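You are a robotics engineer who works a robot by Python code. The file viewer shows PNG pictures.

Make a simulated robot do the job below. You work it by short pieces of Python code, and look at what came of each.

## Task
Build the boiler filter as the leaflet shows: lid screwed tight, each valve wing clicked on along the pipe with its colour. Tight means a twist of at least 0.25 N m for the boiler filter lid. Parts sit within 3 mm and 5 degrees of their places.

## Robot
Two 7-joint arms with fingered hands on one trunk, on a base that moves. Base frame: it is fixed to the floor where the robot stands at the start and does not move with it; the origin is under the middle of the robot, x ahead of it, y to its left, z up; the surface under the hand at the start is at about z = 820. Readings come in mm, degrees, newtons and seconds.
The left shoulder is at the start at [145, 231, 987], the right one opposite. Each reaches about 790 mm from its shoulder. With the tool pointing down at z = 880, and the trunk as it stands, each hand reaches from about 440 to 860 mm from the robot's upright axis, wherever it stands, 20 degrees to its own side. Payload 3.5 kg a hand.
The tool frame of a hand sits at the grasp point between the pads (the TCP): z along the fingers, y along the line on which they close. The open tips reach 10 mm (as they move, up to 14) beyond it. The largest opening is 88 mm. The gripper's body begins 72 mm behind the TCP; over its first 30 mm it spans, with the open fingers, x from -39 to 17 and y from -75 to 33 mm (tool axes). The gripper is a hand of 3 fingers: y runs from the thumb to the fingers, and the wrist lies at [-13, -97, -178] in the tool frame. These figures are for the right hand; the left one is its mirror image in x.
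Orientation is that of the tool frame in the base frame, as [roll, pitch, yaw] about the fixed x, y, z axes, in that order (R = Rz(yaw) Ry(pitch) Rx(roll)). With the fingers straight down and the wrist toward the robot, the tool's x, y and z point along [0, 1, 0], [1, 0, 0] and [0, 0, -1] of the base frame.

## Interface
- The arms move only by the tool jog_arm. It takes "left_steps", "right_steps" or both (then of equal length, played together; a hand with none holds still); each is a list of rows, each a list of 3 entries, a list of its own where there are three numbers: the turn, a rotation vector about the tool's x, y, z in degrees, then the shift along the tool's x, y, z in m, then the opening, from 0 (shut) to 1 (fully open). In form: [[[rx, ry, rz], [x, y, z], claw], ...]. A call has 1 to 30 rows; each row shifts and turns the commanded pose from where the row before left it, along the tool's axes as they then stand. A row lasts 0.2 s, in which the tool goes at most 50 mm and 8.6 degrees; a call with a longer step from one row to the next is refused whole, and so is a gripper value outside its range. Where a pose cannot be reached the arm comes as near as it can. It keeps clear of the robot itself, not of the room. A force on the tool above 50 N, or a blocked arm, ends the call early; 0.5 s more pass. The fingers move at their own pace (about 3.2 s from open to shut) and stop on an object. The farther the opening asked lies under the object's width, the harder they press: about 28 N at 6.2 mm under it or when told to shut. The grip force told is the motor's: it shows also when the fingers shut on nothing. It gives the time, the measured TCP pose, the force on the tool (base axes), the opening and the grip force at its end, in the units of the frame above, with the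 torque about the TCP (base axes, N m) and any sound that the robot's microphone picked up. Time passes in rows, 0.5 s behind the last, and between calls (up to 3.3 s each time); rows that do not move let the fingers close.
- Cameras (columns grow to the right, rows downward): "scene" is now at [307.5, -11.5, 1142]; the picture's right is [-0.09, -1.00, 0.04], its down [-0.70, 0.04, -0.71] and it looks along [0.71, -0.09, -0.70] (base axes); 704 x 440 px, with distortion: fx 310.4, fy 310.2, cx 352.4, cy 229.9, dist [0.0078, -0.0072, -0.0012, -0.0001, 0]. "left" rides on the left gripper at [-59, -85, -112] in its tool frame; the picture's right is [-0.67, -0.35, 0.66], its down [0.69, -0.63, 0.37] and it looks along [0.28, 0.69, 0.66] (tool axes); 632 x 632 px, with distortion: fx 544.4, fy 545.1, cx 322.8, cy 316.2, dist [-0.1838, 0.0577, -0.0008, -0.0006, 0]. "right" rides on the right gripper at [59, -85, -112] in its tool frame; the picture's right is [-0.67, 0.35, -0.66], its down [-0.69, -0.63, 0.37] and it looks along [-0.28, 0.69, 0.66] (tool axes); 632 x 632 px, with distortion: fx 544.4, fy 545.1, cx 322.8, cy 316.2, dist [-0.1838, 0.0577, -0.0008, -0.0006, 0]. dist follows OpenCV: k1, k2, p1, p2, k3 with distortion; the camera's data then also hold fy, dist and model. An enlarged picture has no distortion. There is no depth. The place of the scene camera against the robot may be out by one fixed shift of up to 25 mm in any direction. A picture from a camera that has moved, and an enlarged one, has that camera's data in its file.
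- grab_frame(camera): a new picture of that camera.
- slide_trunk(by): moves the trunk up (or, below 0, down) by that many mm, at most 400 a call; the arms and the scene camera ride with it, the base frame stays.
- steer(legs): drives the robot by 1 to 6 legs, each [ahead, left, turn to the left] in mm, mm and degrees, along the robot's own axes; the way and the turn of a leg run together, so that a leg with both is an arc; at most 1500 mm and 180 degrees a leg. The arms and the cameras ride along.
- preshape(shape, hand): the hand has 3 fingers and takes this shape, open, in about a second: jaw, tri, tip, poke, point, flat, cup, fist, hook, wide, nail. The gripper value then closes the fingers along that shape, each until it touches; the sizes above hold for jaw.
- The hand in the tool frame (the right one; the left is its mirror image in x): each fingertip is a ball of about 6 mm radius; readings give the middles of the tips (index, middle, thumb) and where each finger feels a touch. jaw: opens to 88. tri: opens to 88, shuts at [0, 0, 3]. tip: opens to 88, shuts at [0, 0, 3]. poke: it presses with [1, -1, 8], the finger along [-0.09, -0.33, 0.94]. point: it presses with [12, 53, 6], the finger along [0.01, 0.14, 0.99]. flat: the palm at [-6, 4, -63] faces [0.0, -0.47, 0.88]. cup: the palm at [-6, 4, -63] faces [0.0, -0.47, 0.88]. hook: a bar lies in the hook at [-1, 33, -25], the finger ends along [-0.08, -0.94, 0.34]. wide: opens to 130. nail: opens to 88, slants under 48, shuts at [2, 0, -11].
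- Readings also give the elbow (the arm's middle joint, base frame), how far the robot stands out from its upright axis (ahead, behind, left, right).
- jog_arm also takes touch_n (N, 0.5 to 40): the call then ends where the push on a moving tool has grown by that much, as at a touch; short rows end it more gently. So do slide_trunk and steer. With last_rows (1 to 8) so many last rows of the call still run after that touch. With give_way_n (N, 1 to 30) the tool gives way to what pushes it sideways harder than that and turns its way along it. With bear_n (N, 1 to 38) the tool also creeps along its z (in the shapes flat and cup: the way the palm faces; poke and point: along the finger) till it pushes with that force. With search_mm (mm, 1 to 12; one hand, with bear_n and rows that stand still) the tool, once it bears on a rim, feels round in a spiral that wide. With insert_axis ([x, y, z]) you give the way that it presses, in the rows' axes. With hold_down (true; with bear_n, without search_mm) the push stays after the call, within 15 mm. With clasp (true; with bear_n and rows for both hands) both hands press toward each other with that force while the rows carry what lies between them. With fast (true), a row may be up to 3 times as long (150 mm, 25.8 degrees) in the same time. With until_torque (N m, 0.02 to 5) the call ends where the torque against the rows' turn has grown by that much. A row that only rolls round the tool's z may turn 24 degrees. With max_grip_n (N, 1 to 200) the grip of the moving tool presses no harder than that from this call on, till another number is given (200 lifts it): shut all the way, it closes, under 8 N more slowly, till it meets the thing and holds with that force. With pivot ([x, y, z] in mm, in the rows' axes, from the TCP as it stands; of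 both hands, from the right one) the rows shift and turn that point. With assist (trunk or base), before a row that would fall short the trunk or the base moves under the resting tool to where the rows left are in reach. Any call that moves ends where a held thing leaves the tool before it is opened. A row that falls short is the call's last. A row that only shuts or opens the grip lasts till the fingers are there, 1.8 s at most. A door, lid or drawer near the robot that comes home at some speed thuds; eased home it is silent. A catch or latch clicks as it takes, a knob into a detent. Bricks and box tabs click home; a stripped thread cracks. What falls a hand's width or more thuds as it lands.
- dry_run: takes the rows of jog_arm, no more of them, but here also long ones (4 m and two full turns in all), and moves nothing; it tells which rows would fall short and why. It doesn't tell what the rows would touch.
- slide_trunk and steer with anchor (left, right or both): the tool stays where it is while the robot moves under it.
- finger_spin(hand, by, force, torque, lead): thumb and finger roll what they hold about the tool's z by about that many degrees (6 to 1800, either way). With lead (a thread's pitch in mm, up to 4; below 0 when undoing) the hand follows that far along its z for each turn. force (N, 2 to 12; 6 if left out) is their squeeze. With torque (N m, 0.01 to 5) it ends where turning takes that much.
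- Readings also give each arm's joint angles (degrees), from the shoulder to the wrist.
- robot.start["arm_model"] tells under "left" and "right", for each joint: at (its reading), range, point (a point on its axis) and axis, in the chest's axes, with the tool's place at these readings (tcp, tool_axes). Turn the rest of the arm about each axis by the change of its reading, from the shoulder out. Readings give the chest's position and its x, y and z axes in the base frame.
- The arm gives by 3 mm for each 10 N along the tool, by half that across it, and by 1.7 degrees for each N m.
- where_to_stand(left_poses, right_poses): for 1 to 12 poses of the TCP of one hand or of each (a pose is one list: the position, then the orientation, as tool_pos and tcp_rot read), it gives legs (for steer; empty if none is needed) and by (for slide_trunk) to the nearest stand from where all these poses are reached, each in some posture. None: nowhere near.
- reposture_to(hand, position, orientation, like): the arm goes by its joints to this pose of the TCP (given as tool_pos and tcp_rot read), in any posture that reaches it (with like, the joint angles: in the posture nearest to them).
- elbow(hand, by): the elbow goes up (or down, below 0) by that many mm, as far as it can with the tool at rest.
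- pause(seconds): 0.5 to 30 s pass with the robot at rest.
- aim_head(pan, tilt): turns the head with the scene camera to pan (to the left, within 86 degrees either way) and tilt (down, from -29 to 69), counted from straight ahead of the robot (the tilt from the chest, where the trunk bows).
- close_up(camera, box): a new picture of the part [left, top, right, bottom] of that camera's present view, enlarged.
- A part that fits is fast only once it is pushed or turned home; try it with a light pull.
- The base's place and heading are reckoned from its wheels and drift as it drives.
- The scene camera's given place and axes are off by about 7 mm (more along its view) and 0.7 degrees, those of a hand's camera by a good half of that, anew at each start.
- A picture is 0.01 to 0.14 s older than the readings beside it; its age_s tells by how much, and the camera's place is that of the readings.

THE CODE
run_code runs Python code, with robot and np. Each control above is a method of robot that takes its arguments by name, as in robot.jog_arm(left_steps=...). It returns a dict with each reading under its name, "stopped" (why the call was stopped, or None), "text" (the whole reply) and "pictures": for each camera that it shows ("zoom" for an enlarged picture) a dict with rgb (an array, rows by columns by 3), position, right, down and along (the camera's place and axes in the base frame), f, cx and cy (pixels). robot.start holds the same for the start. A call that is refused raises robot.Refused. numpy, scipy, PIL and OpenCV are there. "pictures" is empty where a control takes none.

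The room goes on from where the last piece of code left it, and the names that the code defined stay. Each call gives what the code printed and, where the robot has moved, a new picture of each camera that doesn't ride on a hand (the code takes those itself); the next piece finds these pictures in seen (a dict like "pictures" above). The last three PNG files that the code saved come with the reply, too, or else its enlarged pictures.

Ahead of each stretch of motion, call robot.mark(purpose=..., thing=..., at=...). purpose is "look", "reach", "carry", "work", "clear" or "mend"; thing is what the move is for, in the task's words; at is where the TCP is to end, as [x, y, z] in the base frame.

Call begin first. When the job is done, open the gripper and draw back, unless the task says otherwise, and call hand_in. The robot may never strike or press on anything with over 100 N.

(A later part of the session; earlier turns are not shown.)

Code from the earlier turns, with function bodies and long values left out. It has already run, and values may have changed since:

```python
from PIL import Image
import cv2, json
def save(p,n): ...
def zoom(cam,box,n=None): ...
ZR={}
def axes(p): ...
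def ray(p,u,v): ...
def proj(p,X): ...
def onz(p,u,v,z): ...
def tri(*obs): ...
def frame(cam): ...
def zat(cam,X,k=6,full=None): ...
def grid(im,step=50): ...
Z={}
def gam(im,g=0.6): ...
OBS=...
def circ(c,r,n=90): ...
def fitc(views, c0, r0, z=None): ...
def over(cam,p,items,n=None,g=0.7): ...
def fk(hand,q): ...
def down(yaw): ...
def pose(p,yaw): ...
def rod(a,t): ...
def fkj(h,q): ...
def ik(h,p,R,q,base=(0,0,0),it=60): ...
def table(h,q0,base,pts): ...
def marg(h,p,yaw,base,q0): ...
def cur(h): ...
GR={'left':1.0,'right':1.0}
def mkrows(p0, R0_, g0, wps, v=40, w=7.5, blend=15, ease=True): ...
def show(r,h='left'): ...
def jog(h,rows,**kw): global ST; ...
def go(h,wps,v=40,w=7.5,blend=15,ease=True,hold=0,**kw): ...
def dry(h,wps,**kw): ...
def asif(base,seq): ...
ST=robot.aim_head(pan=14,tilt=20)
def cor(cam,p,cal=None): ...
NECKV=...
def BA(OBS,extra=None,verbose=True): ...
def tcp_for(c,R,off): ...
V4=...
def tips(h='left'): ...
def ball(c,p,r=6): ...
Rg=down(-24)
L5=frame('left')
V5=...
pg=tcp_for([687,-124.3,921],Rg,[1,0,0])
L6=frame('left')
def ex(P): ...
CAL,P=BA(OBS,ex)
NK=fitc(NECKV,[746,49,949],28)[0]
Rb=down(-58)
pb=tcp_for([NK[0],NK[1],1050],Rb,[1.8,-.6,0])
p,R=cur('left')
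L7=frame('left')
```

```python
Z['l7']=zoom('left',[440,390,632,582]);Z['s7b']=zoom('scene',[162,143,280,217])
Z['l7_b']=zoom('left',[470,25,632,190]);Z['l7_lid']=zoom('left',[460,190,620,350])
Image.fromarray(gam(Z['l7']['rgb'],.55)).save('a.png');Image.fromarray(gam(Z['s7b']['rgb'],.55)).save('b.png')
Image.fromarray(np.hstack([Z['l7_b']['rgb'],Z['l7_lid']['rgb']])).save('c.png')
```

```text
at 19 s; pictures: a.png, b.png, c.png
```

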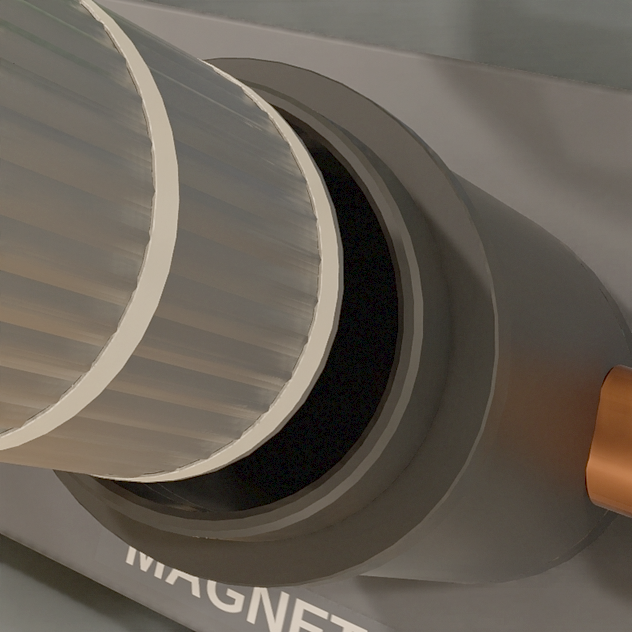

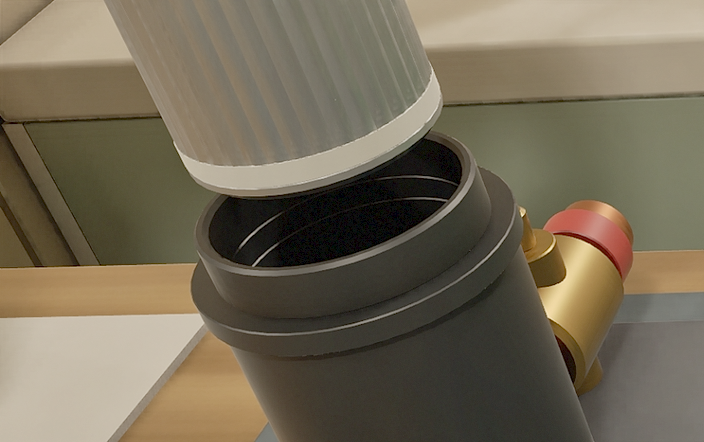

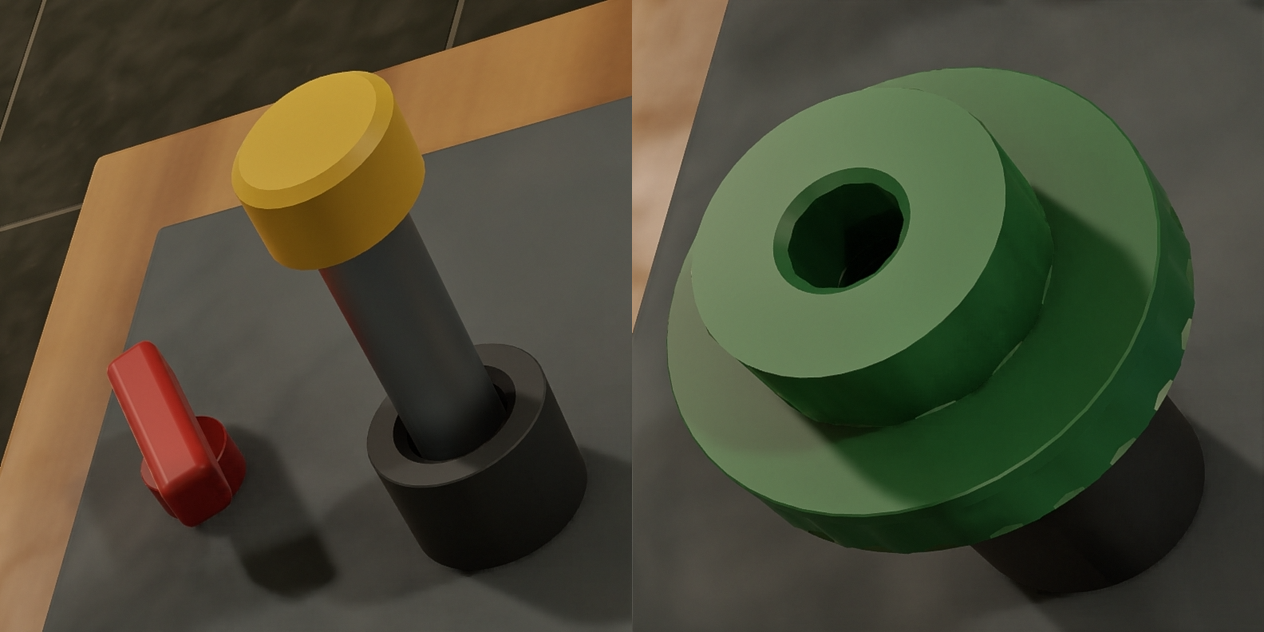

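```python
OBS['yellow']+=[('left',Z['l7_b'],307,130)]
OBS['lidhole']+=[('left',Z['l7_lid'],842-632,230)]
OBS['mat_fr']+=[('left',Z['l7_b'],159,229)]
OBS['tab_fr']+=[('left',Z['l7_b'],98,158)]
CAL,P=BA(OBS,ex,False)
for k in ['yellow','lidhole','bstem','rstem','mat_fr']:print(k,P[k])
nv=[('left',Z['l7'],[(303,122),(364,195),(398,300),(375,402),(313,482),(230,511),(150,500)]),('scene',Z['s7b'],[(208,235),(260,267),(350,257),(430,218),(463,172),(445,146)])]
fv=[('left',Z['l7'],[(240,58),(365,98),(455,180),(497,340),(468,465),(385,560),(260,586),(140,556)]),('scene',Z['s7b'],[(191,287),(270,335),(400,311),(490,255),(519,210)])]
sv=[('left',Z['l7'],[(262,100),(318,175),(338,270),(317,365),(255,443),(170,481),(120,481)]),('scene',Z['s7b'],[(195,178),(255,195),(340,181),(410,143),(441,100)])]
print('neck',fitc(nv,NK[:3],28),fitc(nv+NECKV,NK[:3],28),fitc(nv[:1],NK[:3],28,z=948.3),fitc(nv[1:],NK[:3],28,z=948.3))
print('flange',fitc(fv,[747,53,937],36))
print('str',fitc(sv,[747,53,963],27),fitc(sv[:1],[747,53,963],27,z=964),fitc(sv[1:],[747,53,963],27,z=964))
p,R=cur('left');print(p+R.apply([1.8,-.6,0]),p+R.apply([1.8,-.6,88]))
```

```text
chi2 132.05070053501393 dof 128
scene [ 3.17 -2.35  0.38  0.13  0.01  0.81  1.87 19.75 -0.37]
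left [-0.04  0.79  2.39  0.08 -0.33  0.1 ]
right [-0.74 -3.    0.17  0.05  0.11 -0.12]
drift [-3.12 -3.71  0.09  0.09 -0.02  0.36]
yellow [ 696.65 -181.74  939.  ]
lidhole [738.26 -69.22 930.46]
bstem [682.1   77.54 900.8 ]
rstem [813.75  29.54 900.92]
mat_fr [ 754.8  -309.65  829.52]
neck (array([748.77,  53.13, 948.02,  28.14]), 1.58) (array([748.54,  53.32, 947.95,  27.92]), 1.55) (array([748.95,  52.98, 948.3 ,  28.36]), 1.61) (array([747.91,  53.03, 948.3 ,  27.88]), 0.63)
flange (array([748.82,  53.52, 936.32,  36.64]), 2.32)
str (array([749.08,  51.27, 965.33,  27.52]), 1.23) (array([749.99,  50.86, 964.  ,  27.95]), 0.66) (array([750.97,  51.76, 964.  ,  27.1 ]), 0.78)
[ 749.51   51.06 1050.81] [749.69  51.35 962.81]
at 19 s; pictures: none, as the robot has not moved
```

```python
p,R=cur('left');q=p+[-.5,2.0,0]
go('left',[([q[0],q[1],1043],R,None),([q[0],q[1],959],R,None)],v=5,blend=0,touch_n=3)
L8=frame('left');save(L8,'a.png');zoom('scene',[150,120,310,220],'b.png');
```

```text
t 23.9 stopped: None
  tool_pos [746.9, 52.0, 960.7];  tcp_rot [180.0, -0.2, 31.8];  force [0.7, -1.2, -0.2];  wrist_torque [0.01, -0.02, 0.01];  opening 45.7;  grip_force 11.9;  fingertips [[-4.8, 27.5, 4.4], [8.1, 29.0, 3.3], [0.4, -31.2, 3.3]];  joint angles [80.8, 81.4, -23.8, 93.9, 122.9, -100.8, 33.8];
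  >> left_touch: [[-3.8, 23.4, 4.4], [9.6, 24.5, 2.8], [0.3, -27.1, 3.1]]
  >> left joints allow a turn about the tool's z of: [50.0, -140.0]
at 24 s; pictures: scene, a.png, b.png
```

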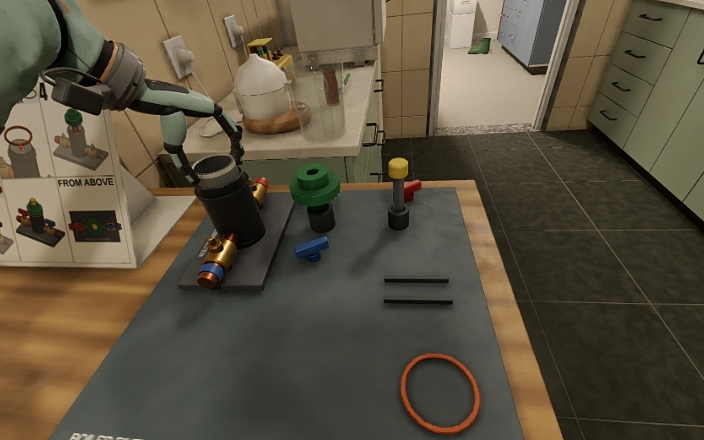

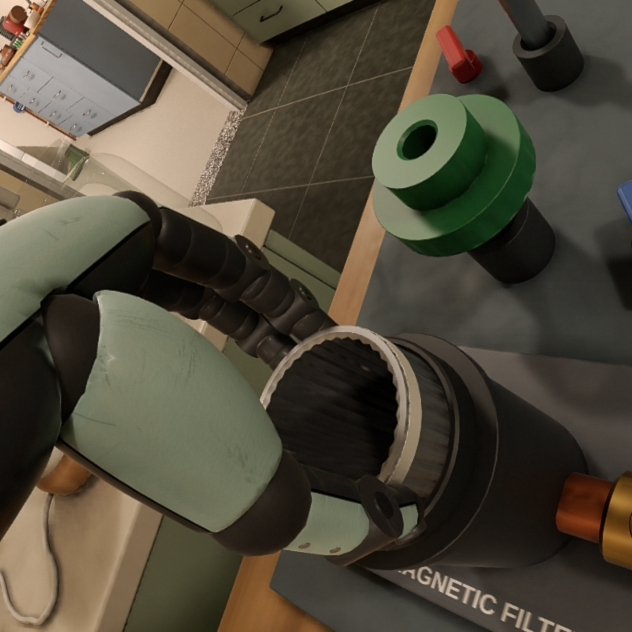

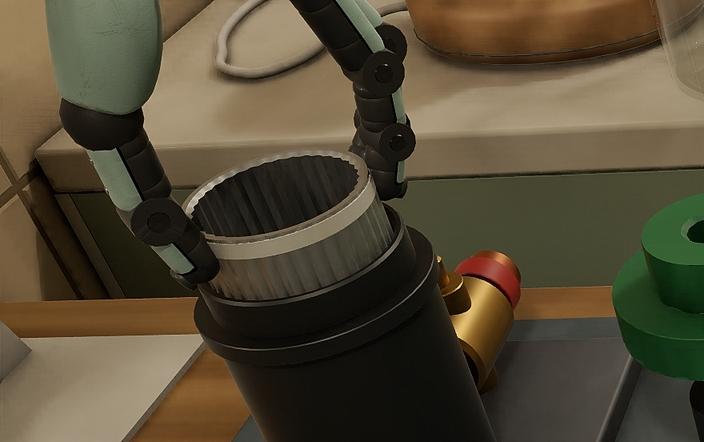

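```python
Z['l8_lid']=zoom('left',[365,85,560,290])
robot.mark(purpose='clear',thing='boiler filter strainer',at=[747,52,990])
p,R=cur('left')
rows=[[[0,0,0],[0,0,0.002],0.4],[[0,0,0],[0,0,0],0.66]]
jog('left',rows)
Z['l9']=zoom('left',[250,300,550,600],'a.png')
Z['s9_ring']=zoom('scene',[375,345,505,438],'b.png')
def ringmask(p):
    hsv=cv2.cvtColor(p['rgb'],cv2.COLOR_RGB2HSV);return ((hsv[...,0]<14)&(hsv[...,1]>165)&(hsv[...,2]>60)).astype(np.uint8)
def ringpts(p,n=24):
    m=cv2.morphologyEx(ringmask(p),cv2.MORPH_CLOSE,np.ones((3,3)));cs,h=cv2.findContours(m,cv2.RETR_CCOMP,cv2.CHAIN_APPROX_NONE)
    cs=sorted(cs,key=cv2.contourArea)[::-1][:2];return [[tuple(q) for q in c[::len(c)//n,0].astype(float)] for c in cs]
o,i=ringpts(Z['s9_ring']);o0,i0=ringpts(Z['s_ring'])
for z in (832.5,): print(fitc([('scene',Z['s9_ring'],o)],[452,-128,z],36,z=z),fitc([('scene',Z['s9_ring'],i)],[452,-128,z],32,z=z))
print(fitc([('scene',Z['s9_ring'],o),('scene',Z['s_ring'],o0),('right',ZR['bars'],[(0,297),(131,415),(0,560),(90,330),(100,500)])],[452,-128,832],36))
```

```text
t 25.1 stopped: None
  tool_pos [747.6, 53.1, 958.5];  tcp_rot [-179.9, -0.2, 31.8];  force [-0.5, 0.3, 0.0];  wrist_torque [0.0, 0.01, 0.02];  opening 60.7;  grip_force 0.1;  fingertips [[-4.8, 35.5, 4.6], [8.7, 34.6, 4.0], [-0.3, -35.8, 2.0]];  joint angles [80.4, 81.4, -23.7, 94.1, 122.7, -100.4, 33.6];
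  >> left joints allow a turn about the tool's z of: [50.0, -140.0]
(array([ 453.13, -126.93,  832.5 ,   36.49]), 0.5) (array([ 453.25, -126.94,  832.5 ,   31.7 ]), 0.85)
(array([ 452.15, -127.05,  834.88,   36.37]), 2.91)
at 25 s; pictures: scene, a.png, b.png
```

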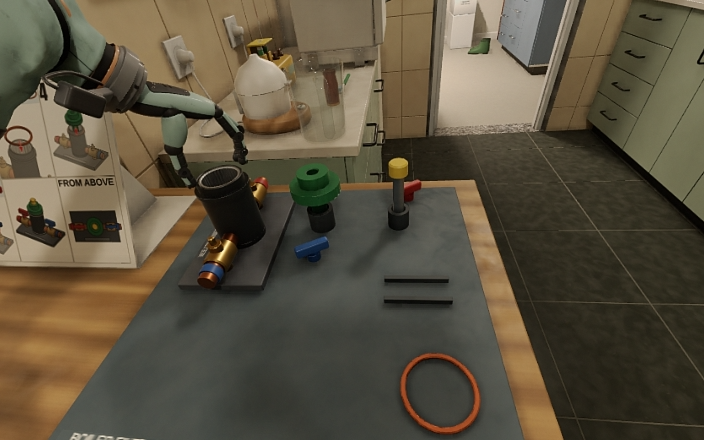

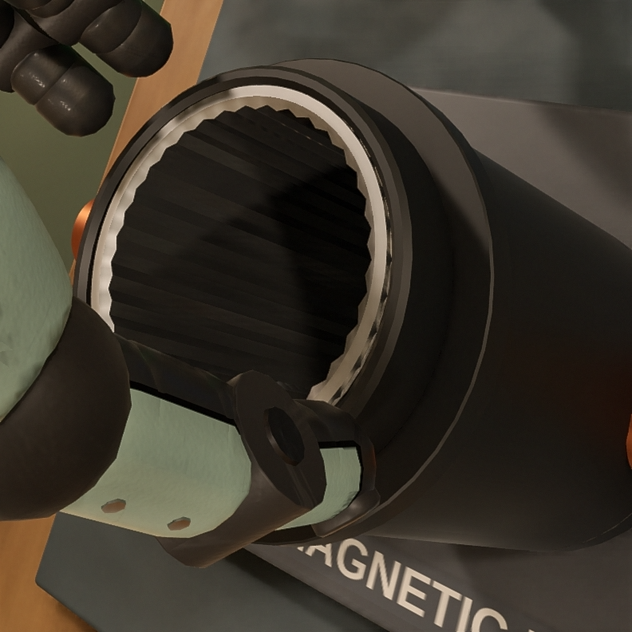

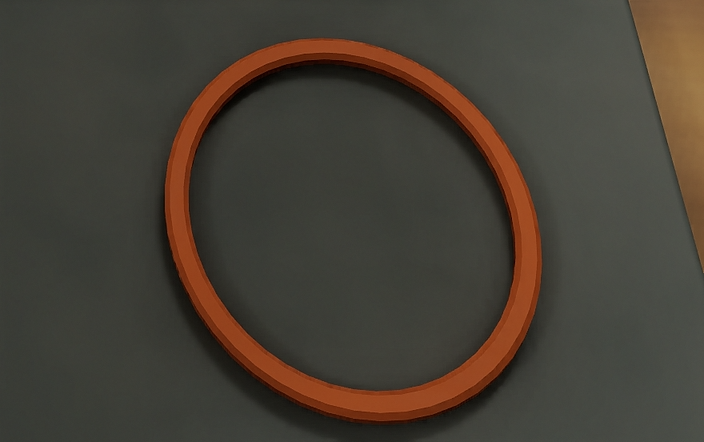

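```python
Rr=down(-68);pr=tcp_for([453,-127,856],Rr,[1.5,-.5,0])
wps=[([747,52,990],down(-58),0.7),([690,10,995],down(-60),0.8),(pr+[15,10,55],Rr,0.92),(pr,Rr,0.92)]
print(dry('left',[(w[0],w[1]) for w in wps]+[(pr-[0,0,20],Rr)]))
robot.mark(purpose='reach',thing='O-ring',at=[float(pr[0]),float(pr[1]),838])
go('left',wps,v=38,blend=14)
L10=frame('left');over('left',L10,[circ([453,-127,832.5],36.5)],'a.png')
Z['l10']=zoom('left',[240,290,550,600],'b.png')
```

```text
every row is in reach
left fingertips at the last pose, as now bent (base frame): [[460.0, -163.0, 831.0], [473.0, -158.0, 831.0], [438.0, -96.0, 832.0]]
t 29.0 stopped: None
  tool_pos [450.5, -129.4, 853.4];  tcp_rot [179.9, -0.1, 21.9];  force [0.8, 0.1, 0.5];  wrist_torque [-0.03, -0.02, -0.03];  opening 82.6;  grip_force 0.1;  fingertips [[-5.1, 45.4, 3.0], [9.6, 46.4, 3.5], [-0.7, -47.1, 2.5]];  joint angles [97.9, 53.0, -53.7, 138.5, 98.1, -103.8, 97.3];
  >> left joints allow a turn about the tool's z of: [110.0, -90.0]
at 29 s; pictures: scene, a.png, b.png
```

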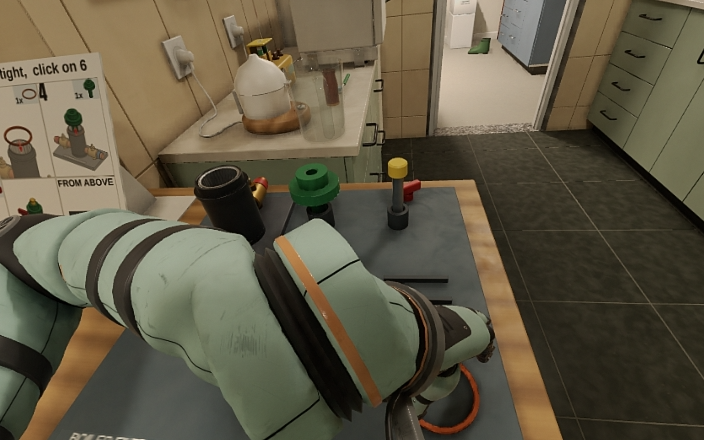

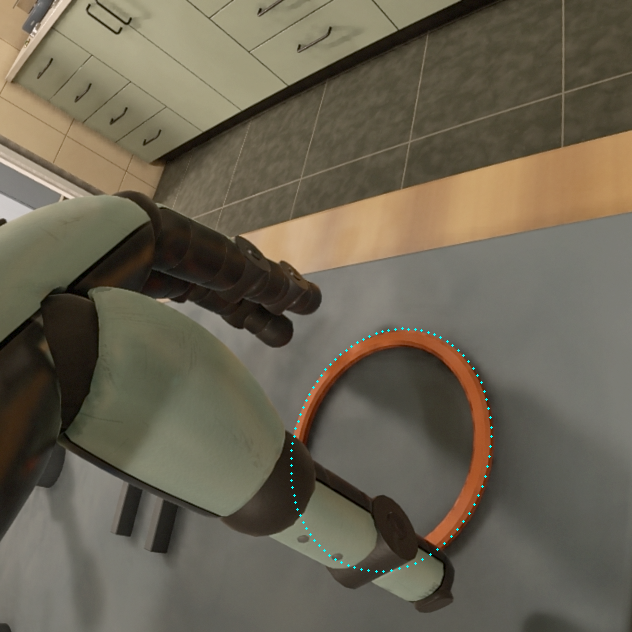

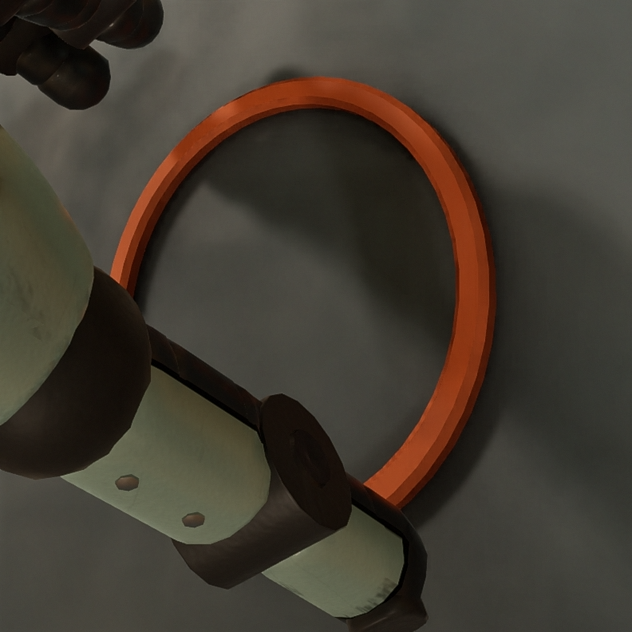

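```python
rv=[('left',Z['l10'],[(111,275),(160,163),(240,98),(320,76),(410,108),(470,185),(496,290),(478,400),(410,500)])]
print(fitc(rv+[('scene',Z['s9_ring'],o)],[453,-127,832],36),fitc(rv,[453,-127,832],36,z=832.5))
rc=fitc(rv+[('scene',Z['s9_ring'],o)],[453,-127,832],36)[0]
pr=tcp_for([rc[0],rc[1],846],Rr,[1.5,-.6,0])
go('left',[(pr,Rr,None),(pr-[0,0,12],Rr,None)],v=2.5,blend=0,ease=False,touch_n=2)
L11=frame('left');Z['l11']=zoom('left',[220,250,570,600],'a.png');print(tips())
```

```text
(array([ 453.78, -127.28,  830.52,   36.84]), 1.86) (array([ 453.05, -125.97,  832.5 ,   36.89]), 1.57)
t 31.2 stopped: stopped in row 8 (left hand): the force on the tool changed by as much as was asked; the commanded pose now lies on the row's line, as far along as the tool got
  tool_pos [455.6, -128.3, 838.6];  tcp_rot [179.8, -0.1, 22.0];  force [-0.4, -0.7, -0.2];  wrist_torque [-0.02, 0.0, 0.02];  opening 81.6;  grip_force 0.0;  fingertips [[-5.1, 45.4, 3.0], [10.1, 47.3, 4.0], [-0.7, -47.1, 2.5]];  joint angles [95.1, 52.8, -54.6, 138.6, 94.6, -103.0, 96.1];
  >> left joints allow a turn about the tool's z of: [120.0, -90.0]
  >> stopped in row 8 (left hand): the force on the tool changed by as much as was asked; the commanded pose now lies on the row's line, as far along as the tool got
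[[ 467.89 -172.31  835.75]
 [ 482.69 -168.38  834.78]
 [ 437.31  -84.9   835.93]]
at 31 s; pictures: scene, a.png
```

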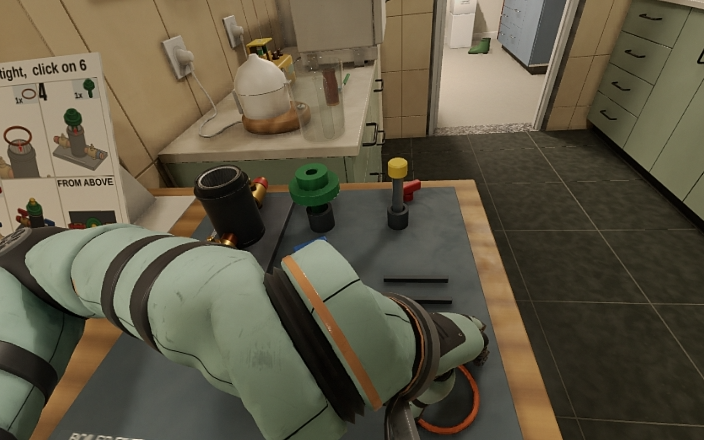

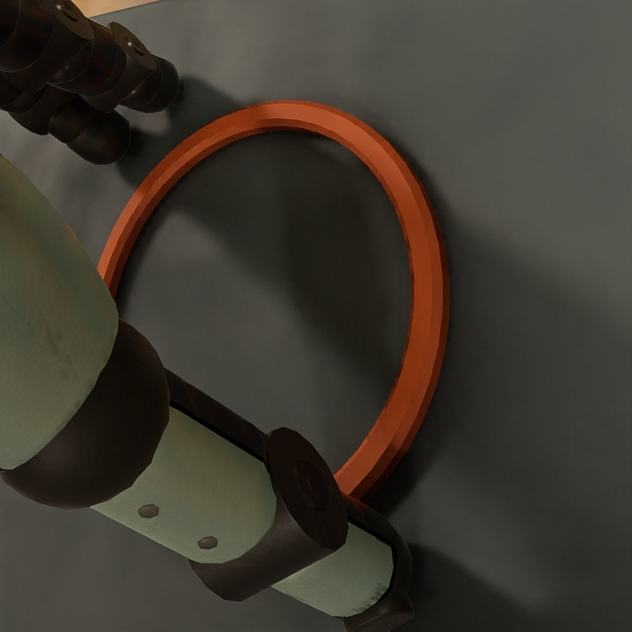

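```python
rows=[[[0,0,0],[-0.0015,-0.0005,0],0.92],[[0,0,0],[-0.0013,-0.0005,0],0.9],[[0,0,0],[0,0,0],0.9],[[0,0,0],[0,0,0],0.9],[[0,0,0],[0,0,0],0.55]]
jog('left',rows,bear_n=3,max_grip_n=7)
Z['l12']=zoom('left',[220,250,570,600],'a.png');print(tips())
```

```text
t 32.7 stopped: None
  tool_pos [451.2, -128.8, 837.6];  tcp_rot [179.9, 0.2, 22.1];  force [0.1, -0.4, 2.9];  wrist_torque [-0.15, -0.08, 0.02];  opening 78.0;  grip_force 5.3;  fingertips [[-5.6, 40.3, 4.3], [8.8, 44.3, 4.3], [-0.6, -38.8, 3.8]];  joint angles [95.2, 52.6, -54.7, 138.7, 94.6, -102.9, 96.5];
  >> left_mean force: [0.65, -0.12, 3.68]
  >> left_touch: [[-3.2, 37.7, 6.5], [7.7, 45.8, 10.4], [1.1, -35.3, 6.8]]
  >> right_mean force: [-0.11, -0.15, -0.01]
  >> left joints allow a turn about the tool's z of: [120.0, -80.0]
[[ 461.16 -168.26  833.39]
 [ 476.01 -166.55  833.35]
 [ 436.04  -93.09  833.73]]
at 33 s; pictures: scene, a.png
```

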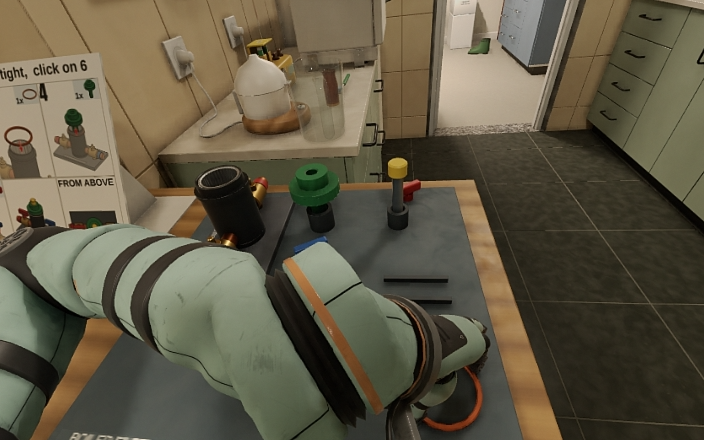

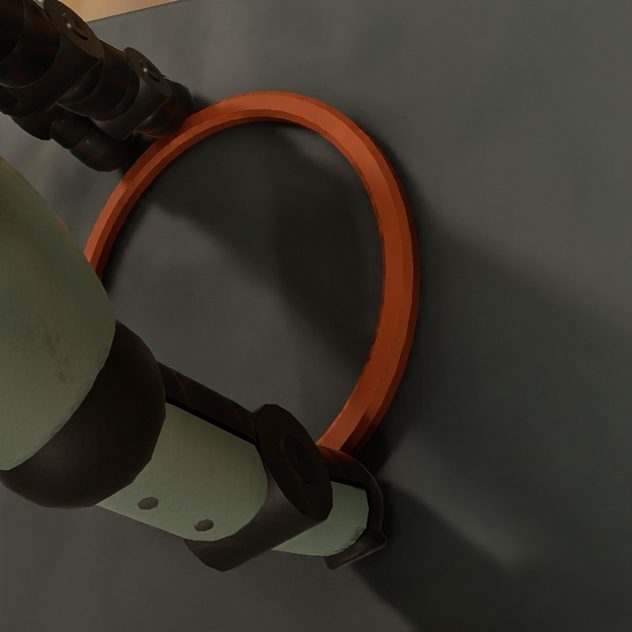

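```python
robot.mark(purpose='carry',thing='O-ring',at=[747,52,946])
rows=[[[0,0,0],[0,0,-d/1000],0.55] for d in [.5,.5,.5,.5,.5,1,2,3,3]]
jog('left',rows)
Z['l13']=zoom('left',[220,250,570,600],'a.png');print(tips())
R13=frame('right');save(R13,'b.png')
```

```text
t 34.8 stopped: stopped in row 9 (left hand): the held thing left the tool; the commanded pose is now the measured one
  tool_pos [452.3, -128.5, 847.2];  tcp_rot [-179.8, 0.3, 22.1];  force [-0.4, -0.6, -0.1];  wrist_torque [0.01, -0.01, -0.03];  opening 63.6;  grip_force 0.0;  fingertips [[-4.6, 41.7, 5.0], [8.9, 39.3, 2.6], [0.0, -34.2, 2.7]];  joint angles [97.1, 52.9, -54.2, 138.1, 97.1, -103.0, 96.6];
  >> left joints allow a turn about the tool's z of: [110.0, -90.0]
  >> stopped in row 9 (left hand): the held thing left the tool; the commanded pose is now the measured one
[[ 463.69 -168.86  842.08]
 [ 475.31 -161.56  844.42]
 [ 439.42  -96.81  844.62]]
at 35 s; pictures: scene, a.png, b.png
```

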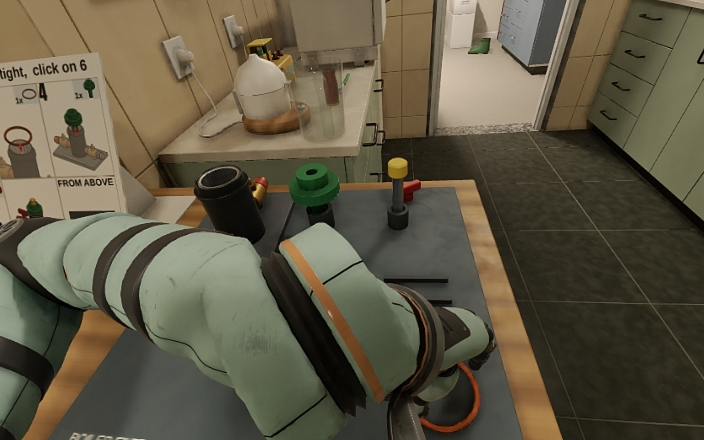

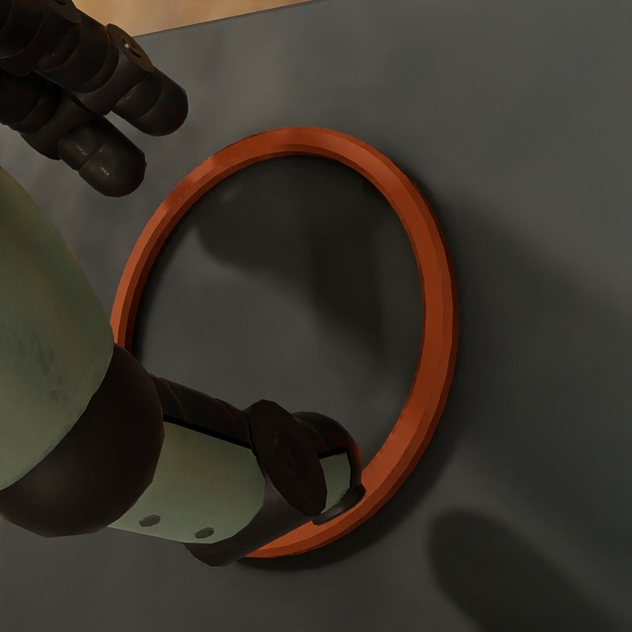

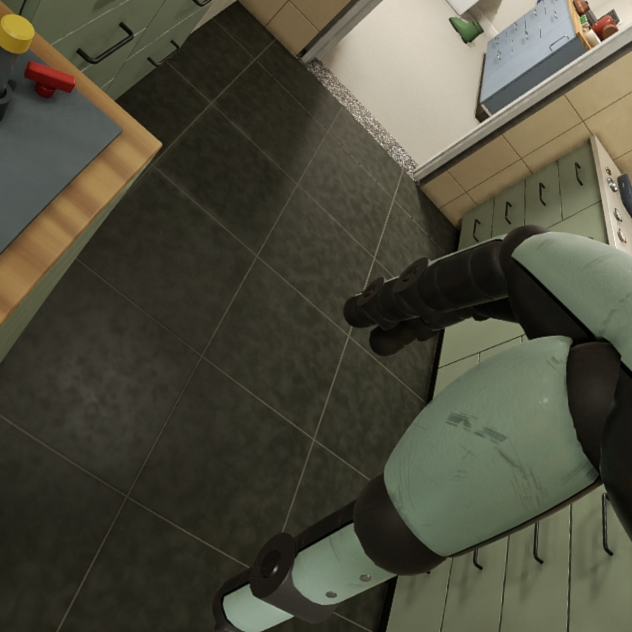

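```python
rv=[('left',Z['l13'],[(111,330),(150,217),(220,152),(295,127),(380,155),(435,222),(459,320),(437,440),(380,512),(280,557)])]
rc=fitc(rv,[453,-127,832],36,z=830.7)[0];print(rc)
robot.mark(purpose='mend',thing='O-ring',at=[440,-95,822])
ST=robot.preshape(shape='nail',hand='left');GR['left']=1.0;show(ST)
wall=rc[:3]+Rr.apply([0,-34.1,0]);print(wall)
pr=tcp_for([wall[0],wall[1],845],Rr,[2,0,0])
rows=mkrows(*cur('left'),0.2,[(pr,Rr,0.2)],v=5)
rows+=[[[0,0,0],[0,0,0],0.2]]*3
jog('left',rows)
L14=frame('left');over('left',L14,[circ(rc[:3],36.5),tips()],'a.png');print(tips())
```

```text
[ 455.05 -127.44  830.7    37.31]
t 35.9 stopped: None
  tool_pos [452.3, -128.6, 847.3];  tcp_rot [-179.8, 0.3, 22.1];  force [0.0, 0.1, -0.1];  wrist_torque [-0.01, 0.0, 0.02];  opening 82.8;  grip_force 0.1;  fingertips [[-0.7, 47.9, 1.6], [8.2, -2.5, -37.8], [0.3, -49.7, 1.9]];  joint angles [97.1, 52.9, -54.2, 138.1, 97.1, -103.0, 96.6];
[442.27 -95.83 830.7 ]
t 39.1 stopped: stopped in row 10 (left hand): the arm was blocked (forearm on something outside); the commanded pose is now the measured one
  tool_pos [439.6, -96.8, 860.2];  tcp_rot [-179.9, -0.4, 21.7];  force [0.7, 0.4, -0.4];  wrist_torque [0.0, 0.0, 0.01];  opening 11.3;  grip_force 7.5;  fingertips [[-3.2, 9.2, -11.7], [7.0, -2.3, -48.0], [-2.8, -10.0, -13.8]];  joint angles [85.0, 45.8, -36.8, 144.1, 110.8, -127.7, 105.9];
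  >> left joints allow a turn about the tool's z of: [110.0, 0.0]
  >> the left forearm leant on something, up to 64 N
  >> hardest press of base, trunk or arm so far: 50 N
  >> stops so far: 1
  >> stopped in row 10 (left hand): the arm was blocked (forearm on something outside); the commanded pose is now the measured one
[[ 439.96 -106.58  871.86]
 [ 444.97  -92.28  908.25]
 [ 433.22  -88.6   874.  ]]
at 39 s; hardest press of base, trunk or arm so far: 50 N; pictures: scene, a.png
```

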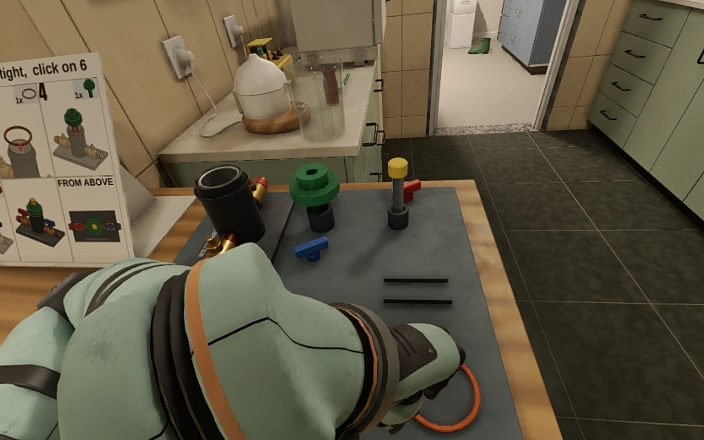

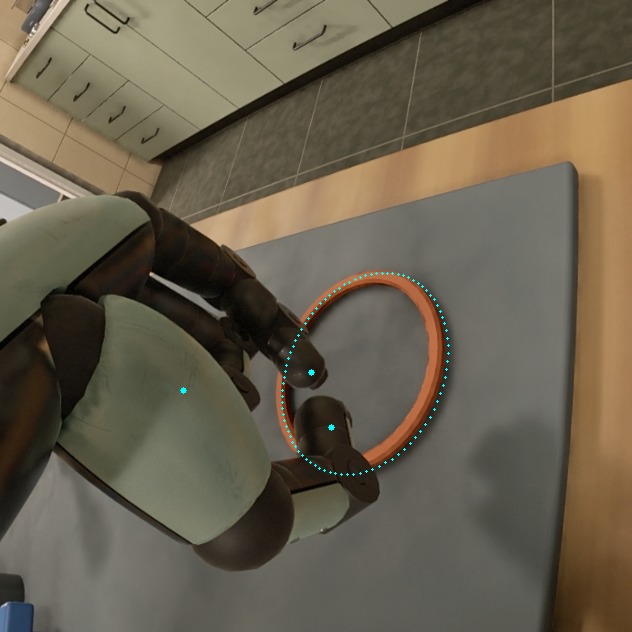

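```python
print(ST['text'])
def armpts(h='left',q=None):
    _,_,_,ps=fkj(h,np.array(ST[h+'_joint angles']) if q is None else q);return np.array(ST['chest position'])+ps@np.array(ST['chest axes'])
print(armpts())
print(armpts('left',np.array([97.1, 52.9, -54.2, 138.1, 97.1, -103.0, 96.6])))
print(armpts('left',np.array([95.2, 52.6, -54.7, 138.7, 94.6, -102.9, 96.5])))
zoom('scene',[165,155,355,295],'a.png');
```

```text
t: 39.1
left_tool_pos: [439.6, -96.8, 860.2]
left_tcp_rot: [-179.9, -0.4, 21.7]
left_force: [0.7, 0.4, -0.4]
left_wrist_torque: [0.0, 0.0, 0.01]
left_opening: 11.3
left_grip_force: 7.5
left_shape: nail
left_fingertips: [[-3.2, 9.2, -11.7], [7.0, -2.3, -48.0], [-2.8, -10.0, -13.8]]
left_joint angles: [85.0, 45.8, -36.8, 144.1, 110.8, -127.7, 105.9]
left_elbow: [588.2, 179.6, 906.8]
right_tool_pos: [355.4, -305.2, 1155.2]
right_tcp_rot: [-179.8, 0.0, 62.4]
right_force: [-0.1, -0.2, 0.7]
right_wrist_torque: [0.0, 0.01, -0.03]
right_opening: 87.8
right_grip_force: 0.1
right_shape: jaw
right_fingertips: [[5.1, 48.6, 2.7], [-9.3, 49.9, 3.6], [0.5, -50.0, 0.1]]
right_joint angles: [154.4, 79.4, -66.7, 108.1, -125.7, 138.6, -167.1]
right_elbow: [106.7, -456.3, 1174.1]
left joints allow a turn about the tool's z of: [110.0, 0.0]
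the left forearm leant on something, up to 64 N
trunk travel left (down, up): [-74.0, 381.0]
robot x, y, heading: [60.6, 55.3, -27.7]
stands out: [494.0, 251.0, 431.0, 496.0]
chest position: [135.5, 12.9, 976.8]
chest axes: [[0.8213, -0.4304, -0.3745], [0.4645, 0.8856, 0.0007], [0.3313, -0.1745, 0.9272]]
head pan, tilt: [14.0, 19.9]
hardest press of base, trunk or arm so far: 50 N
stops so far: 1
stopped in row 10 (left hand): the arm was blocked (forearm on something outside); the commanded pose is now the measured one
[[ 244.85  150.92  963.7 ]
 [ 295.65  194.28  972.46]
 [ 382.78  197.54  948.99]
 [ 590.39  179.18  906.02]
 [ 546.37  107.7   952.43]
 [ 410.8    -0.69 1040.01]
 [ 423.44  -31.4   996.07]]
[[ 244.85  150.92  963.7 ]
 [ 296.33  192.51  976.21]
 [ 386.28  199.16  971.82]
 [ 598.69  186.8   968.45]
 [ 557.01  103.29  990.57]
 [ 423.66  -32.99 1028.57]
 [ 436.01  -63.74  984.59]]
[[ 244.85  150.92  963.7 ]
 [ 296.27  192.77  975.6 ]
 [ 386.03  199.9   968.79]
 [ 598.3   188.51  958.94]
 [ 556.65  104.71  980.02]
 [ 423.44  -31.69 1018.06]
 [ 435.95  -62.62  974.26]]
at 39 s; hardest press of base, trunk or arm so far: 50 N; pictures: a.png
```

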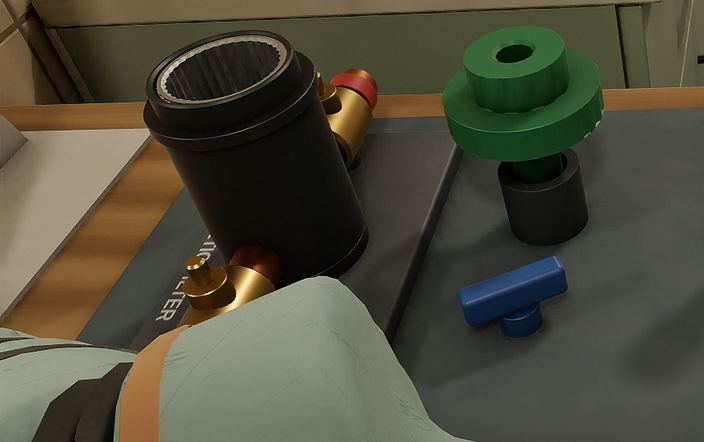

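```python
rc=np.array([454.3,-127.6,830.7]);wall=rc+Rr.apply([0,34.1,0]);print(wall)
pr=tcp_for([wall[0],wall[1],864],Rr,[-3,-.4,0])
print(dry('left',[(pr,Rr),(pr-[0,0,44],Rr)]))
robot.mark(purpose='mend',thing='O-ring',at=[float(pr[0]),float(pr[1]),822])
go('left',[(pr,Rr,0.2)],v=14);print(ST['left_elbow'])
if not ST['stopped']:
    ST=robot.elbow(hand='left',by=float(1010-ST['left_elbow'][2]));show(ST);print(ST['left_elbow'])
L15=frame('left');over('left',L15,[circ(rc[:3],36.5),tips()],'a.png');print(tips())
```

```text
[ 467.07 -159.22  830.7 ]
every row is in reach
left fingertips at the last pose, as now bent (base frame): [[472.0, -169.0, 831.0], [476.0, -152.0, 865.0], [464.0, -148.0, 832.0]]
t 42.5 stopped: stopped in row 7 (left hand): the arm was blocked (forearm on something outside); the commanded pose is now the measured one
  tool_pos [472.4, -156.9, 867.1];  tcp_rot [179.5, -0.6, 22.4];  force [-0.2, -0.3, 0.1];  wrist_torque [0.03, 0.0, -0.02];  opening 17.8;  grip_force 0.1;  fingertips [[-1.5, 14.8, -10.8], [7.0, -2.6, -39.9], [-2.3, -14.9, -11.2]];  joint angles [87.6, 39.7, -39.4, 130.0, 102.6, -123.8, 95.6];
  >> left joints allow a turn about the tool's z of: [110.0, -90.0]
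  >> the left forearm leant on something, up to 59 N
  >> hardest press of base, trunk or arm so far: 58 N
  >> stops so far: 2
  >> stopped in row 7 (left hand): the arm was blocked (forearm on something outside); the commanded pose is now the measured one
[586.5, 143.3, 903.3]
[[ 476.51 -171.11  878.01]
 [ 477.36 -151.67  907.05]
 [ 464.45 -143.96  878.14]]
at 42 s; hardest press of base, trunk or arm so far: 58 N; pictures: scene, a.png
```

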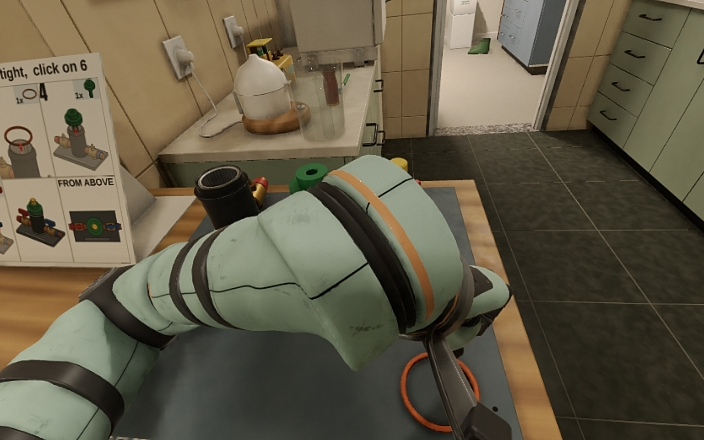

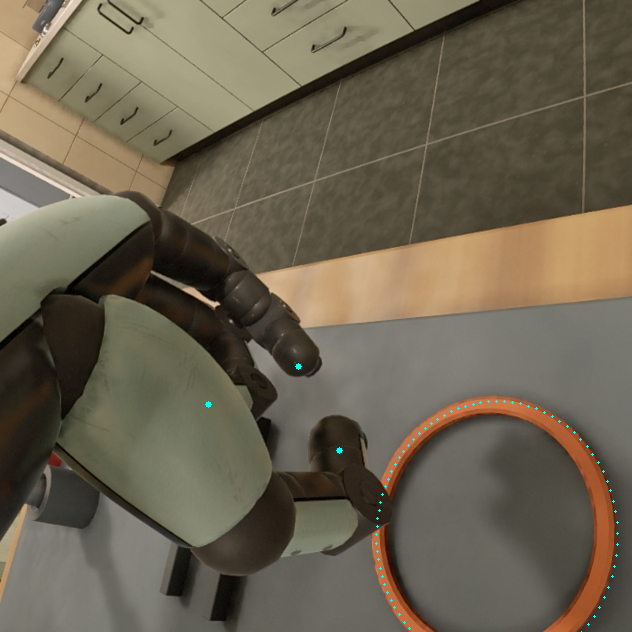

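```python
ST=robot.elbow(hand='left',by=150);show(ST);print(ST['left_elbow'])
L15=frame('left');over('left',L15,[circ(rc[:3],36.5),tips()],'a.png');print(tips());print(ST['robot x, y, heading'])
```

```text
t 43.7 stopped: None
  tool_pos [472.3, -157.1, 867.4];  tcp_rot [179.5, -0.5, 22.4];  force [0.7, 0.6, 0.2];  wrist_torque [0.0, 0.0, 0.0];  opening 17.8;  grip_force 0.1;  fingertips [[-1.5, 14.8, -10.8], [7.0, -2.6, -39.9], [-2.3, -14.9, -11.2]];  joint angles [114.6, 57.3, -71.0, 131.0, 94.1, -84.2, 90.2];
  >> hardest press of base, trunk or arm so far: 58 N
  >> stops so far: 2
[591.6, 187.3, 1046.8]
[[ 476.43 -171.3   878.32]
 [ 477.33 -151.84  907.34]
 [ 464.37 -144.15  878.45]]
[60.9, 55.3, -27.7]
at 44 s; hardest press of base, trunk or arm so far: 58 N; pictures: scene, a.png
```

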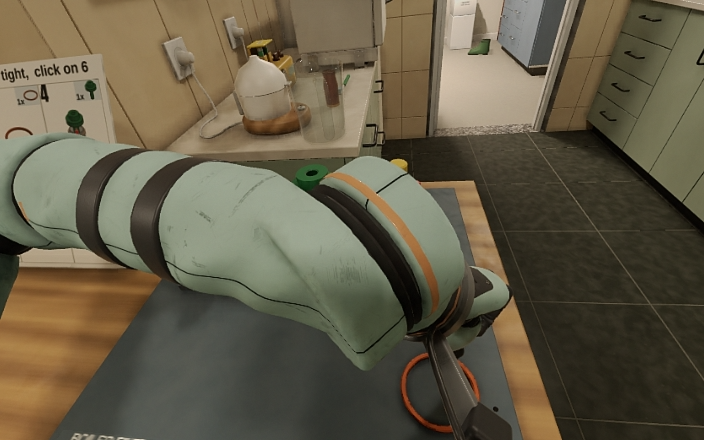

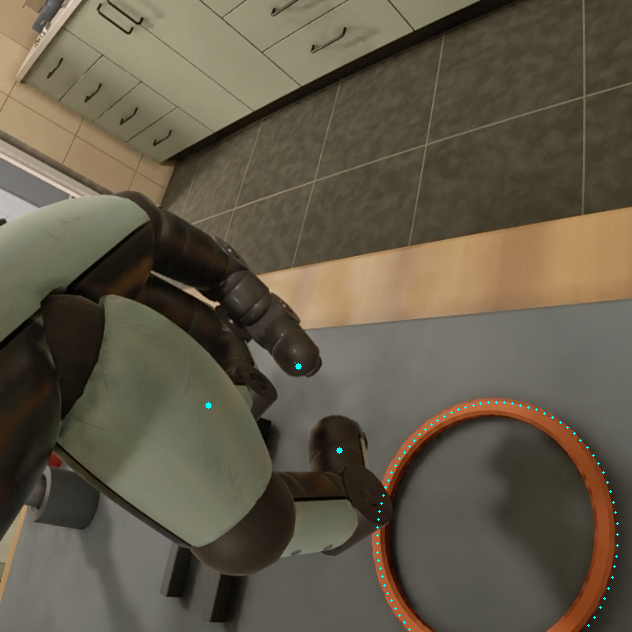

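```python
rv2=[('left',L15,[(500,398),(615,525),(373,540),(420,424),(580,435),(590,610),(400,625)])]
print(fitc(rv2,rc,36,z=830.5),fitc(rv2+rv,rc,36))
rc=fitc(rv2,rc,36,z=830.5)[0][:3];wall=rc+Rr.apply([0,34.1,0]);print(wall)
pr=tcp_for([wall[0],wall[1],833],Rr,[-2.2,0,0])
robot.mark(purpose='reach',thing='O-ring',at=[float(pr[0]),float(pr[1]),823])
go('left',[(pr+[0,0,10],Rr,0.2),(pr,Rr,0.2)],v=8,blend=3);print(ST['left_elbow'],tips())
Z['l16']=zoom('left',[240,290,582,632]);over('left',Z['l16'],[circ(rc[:3],36.5),tips()],'a.png');
```

```text
(array([ 455.59, -129.03,  830.5 ,   37.32]), 1.51) (array([ 458.13, -129.48,  825.99,   38.62]), 2.66)
[ 468.37 -160.65  830.5 ]
t 45.4 stopped: None
  tool_pos [470.9, -159.2, 832.5];  tcp_rot [179.9, 0.1, 22.0];  force [-1.1, -0.6, 0.2];  wrist_torque [-0.02, -0.02, 0.0];  opening 17.8;  grip_force 0.0;  fingertips [[-1.5, 14.8, -10.8], [7.0, -2.6, -39.9], [-2.3, -14.9, -11.2]];  joint angles [109.9, 55.3, -72.9, 131.4, 87.6, -83.1, 91.0];
  >> left joints allow a turn about the tool's z of: [120.0, -90.0]
  >> hardest press of base, trunk or arm so far: 58 N
  >> stops so far: 2
[597.5, 182.9, 1023.7] [[ 475.06 -173.46  843.33]
 [ 476.45 -154.08  872.38]
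 [ 463.2  -146.22  843.68]]
at 45 s; hardest press of base, trunk or arm so far: 58 N; pictures: scene, a.png
```

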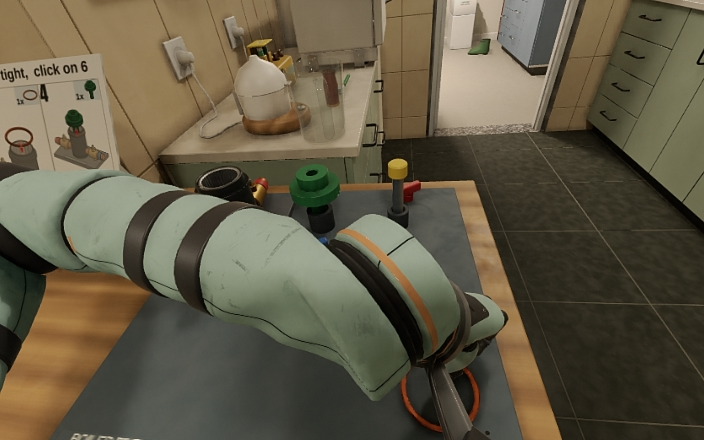

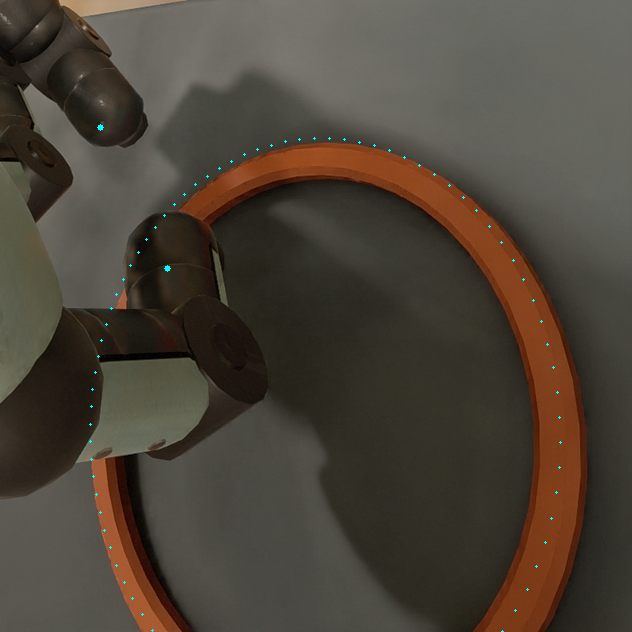

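```python
rv3=[('left',Z['l16'],[(190,198),(250,157),(330,141),(420,160),(500,217),(560,315),(587,440),(575,560),(550,622),(91,470),(105,560),(135,620)])]
f3=fitc(rv3,rc,36,z=830.5)[0];print(f3)
p,R=cur('left');loc=R.inv().apply(f3[:3]-p);print(loc)
dx,dy=loc[0]+2.2,loc[1]+(f3[3]-2.4)
rows=[[[0,0,0],[dx/2000,dy/2000,.003],.2]]*2+[[[0,0,0],[0,0,0],.2]]*5
jog('left',rows,bear_n=3);print(tips())
if not ST['stopped'] and ST['left_mean force'][2]>1.5:
    jog('left',[[[0,0,0],[0,0,0],0.]]*3,bear_n=3,max_grip_n=5)
Z['l17']=zoom('left',[240,290,582,632],'a.png');print(ST['left_elbow'])
```

```text
[ 454.47 -127.04  830.5    37.71]
[ -3.18 -35.97   1.94]
t 47.2 stopped: None
  tool_pos [470.5, -160.0, 823.2];  tcp_rot [179.8, 0.1, 22.0];  force [0.3, -1.7, 4.0];  wrist_torque [-0.02, -0.02, 0.02];  opening 18.0;  grip_force 0.0;  fingertips [[-1.2, 14.8, -11.0], [7.0, -2.6, -39.9], [-1.7, -16.4, -12.3]];  joint angles [108.7, 54.9, -73.4, 131.7, 85.6, -82.9, 91.5];
  >> left_mean force: [0.61, -0.42, 2.98]
  >> left_touch: [[-5.4, 11.7, -4.5], -, -]
  >> right_mean force: [0.13, 0.07, 0.11]
  >> left joints allow a turn about the tool's z of: [120.0, -90.0]
  >> hardest press of base, trunk or arm so far: 58 N
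  >> stops so far: 2
[[ 474.94 -174.13  834.25]
 [ 476.03 -154.81  863.08]
 [ 462.78 -145.38  835.45]]
t 48.9 stopped: None
  tool_pos [470.5, -160.3, 823.0];  tcp_rot [-180.0, 0.1, 22.1];  force [1.1, 0.0, 0.8];  wrist_torque [-0.01, 0.04, -0.01];  opening 1.3;  grip_force 4.6;  fingertips [[-2.8, 3.9, -10.9], [6.4, -2.7, -42.9], [-1.8, -9.2, -11.6]];  joint angles [108.8, 54.8, -73.5, 131.6, 85.8, -83.0, 91.5];
  >> left_mean force: [0.35, -0.7, 2.15]
  >> left_touch: [[-3.9, 1.2, -6.8], -, [-1.6, -3.9, -7.1]]
  >> right_mean force: [-0.1, 0.07, -0.15]
  >> left joints allow a turn about the tool's z of: [120.0, -90.0]
  >> hardest press of base, trunk or arm so far: 58 N
  >> stops so far: 2
[594.1, 180.4, 1017.6]
at 49 s; hardest press of base, trunk or arm so far: 58 N; pictures: scene, a.png
```

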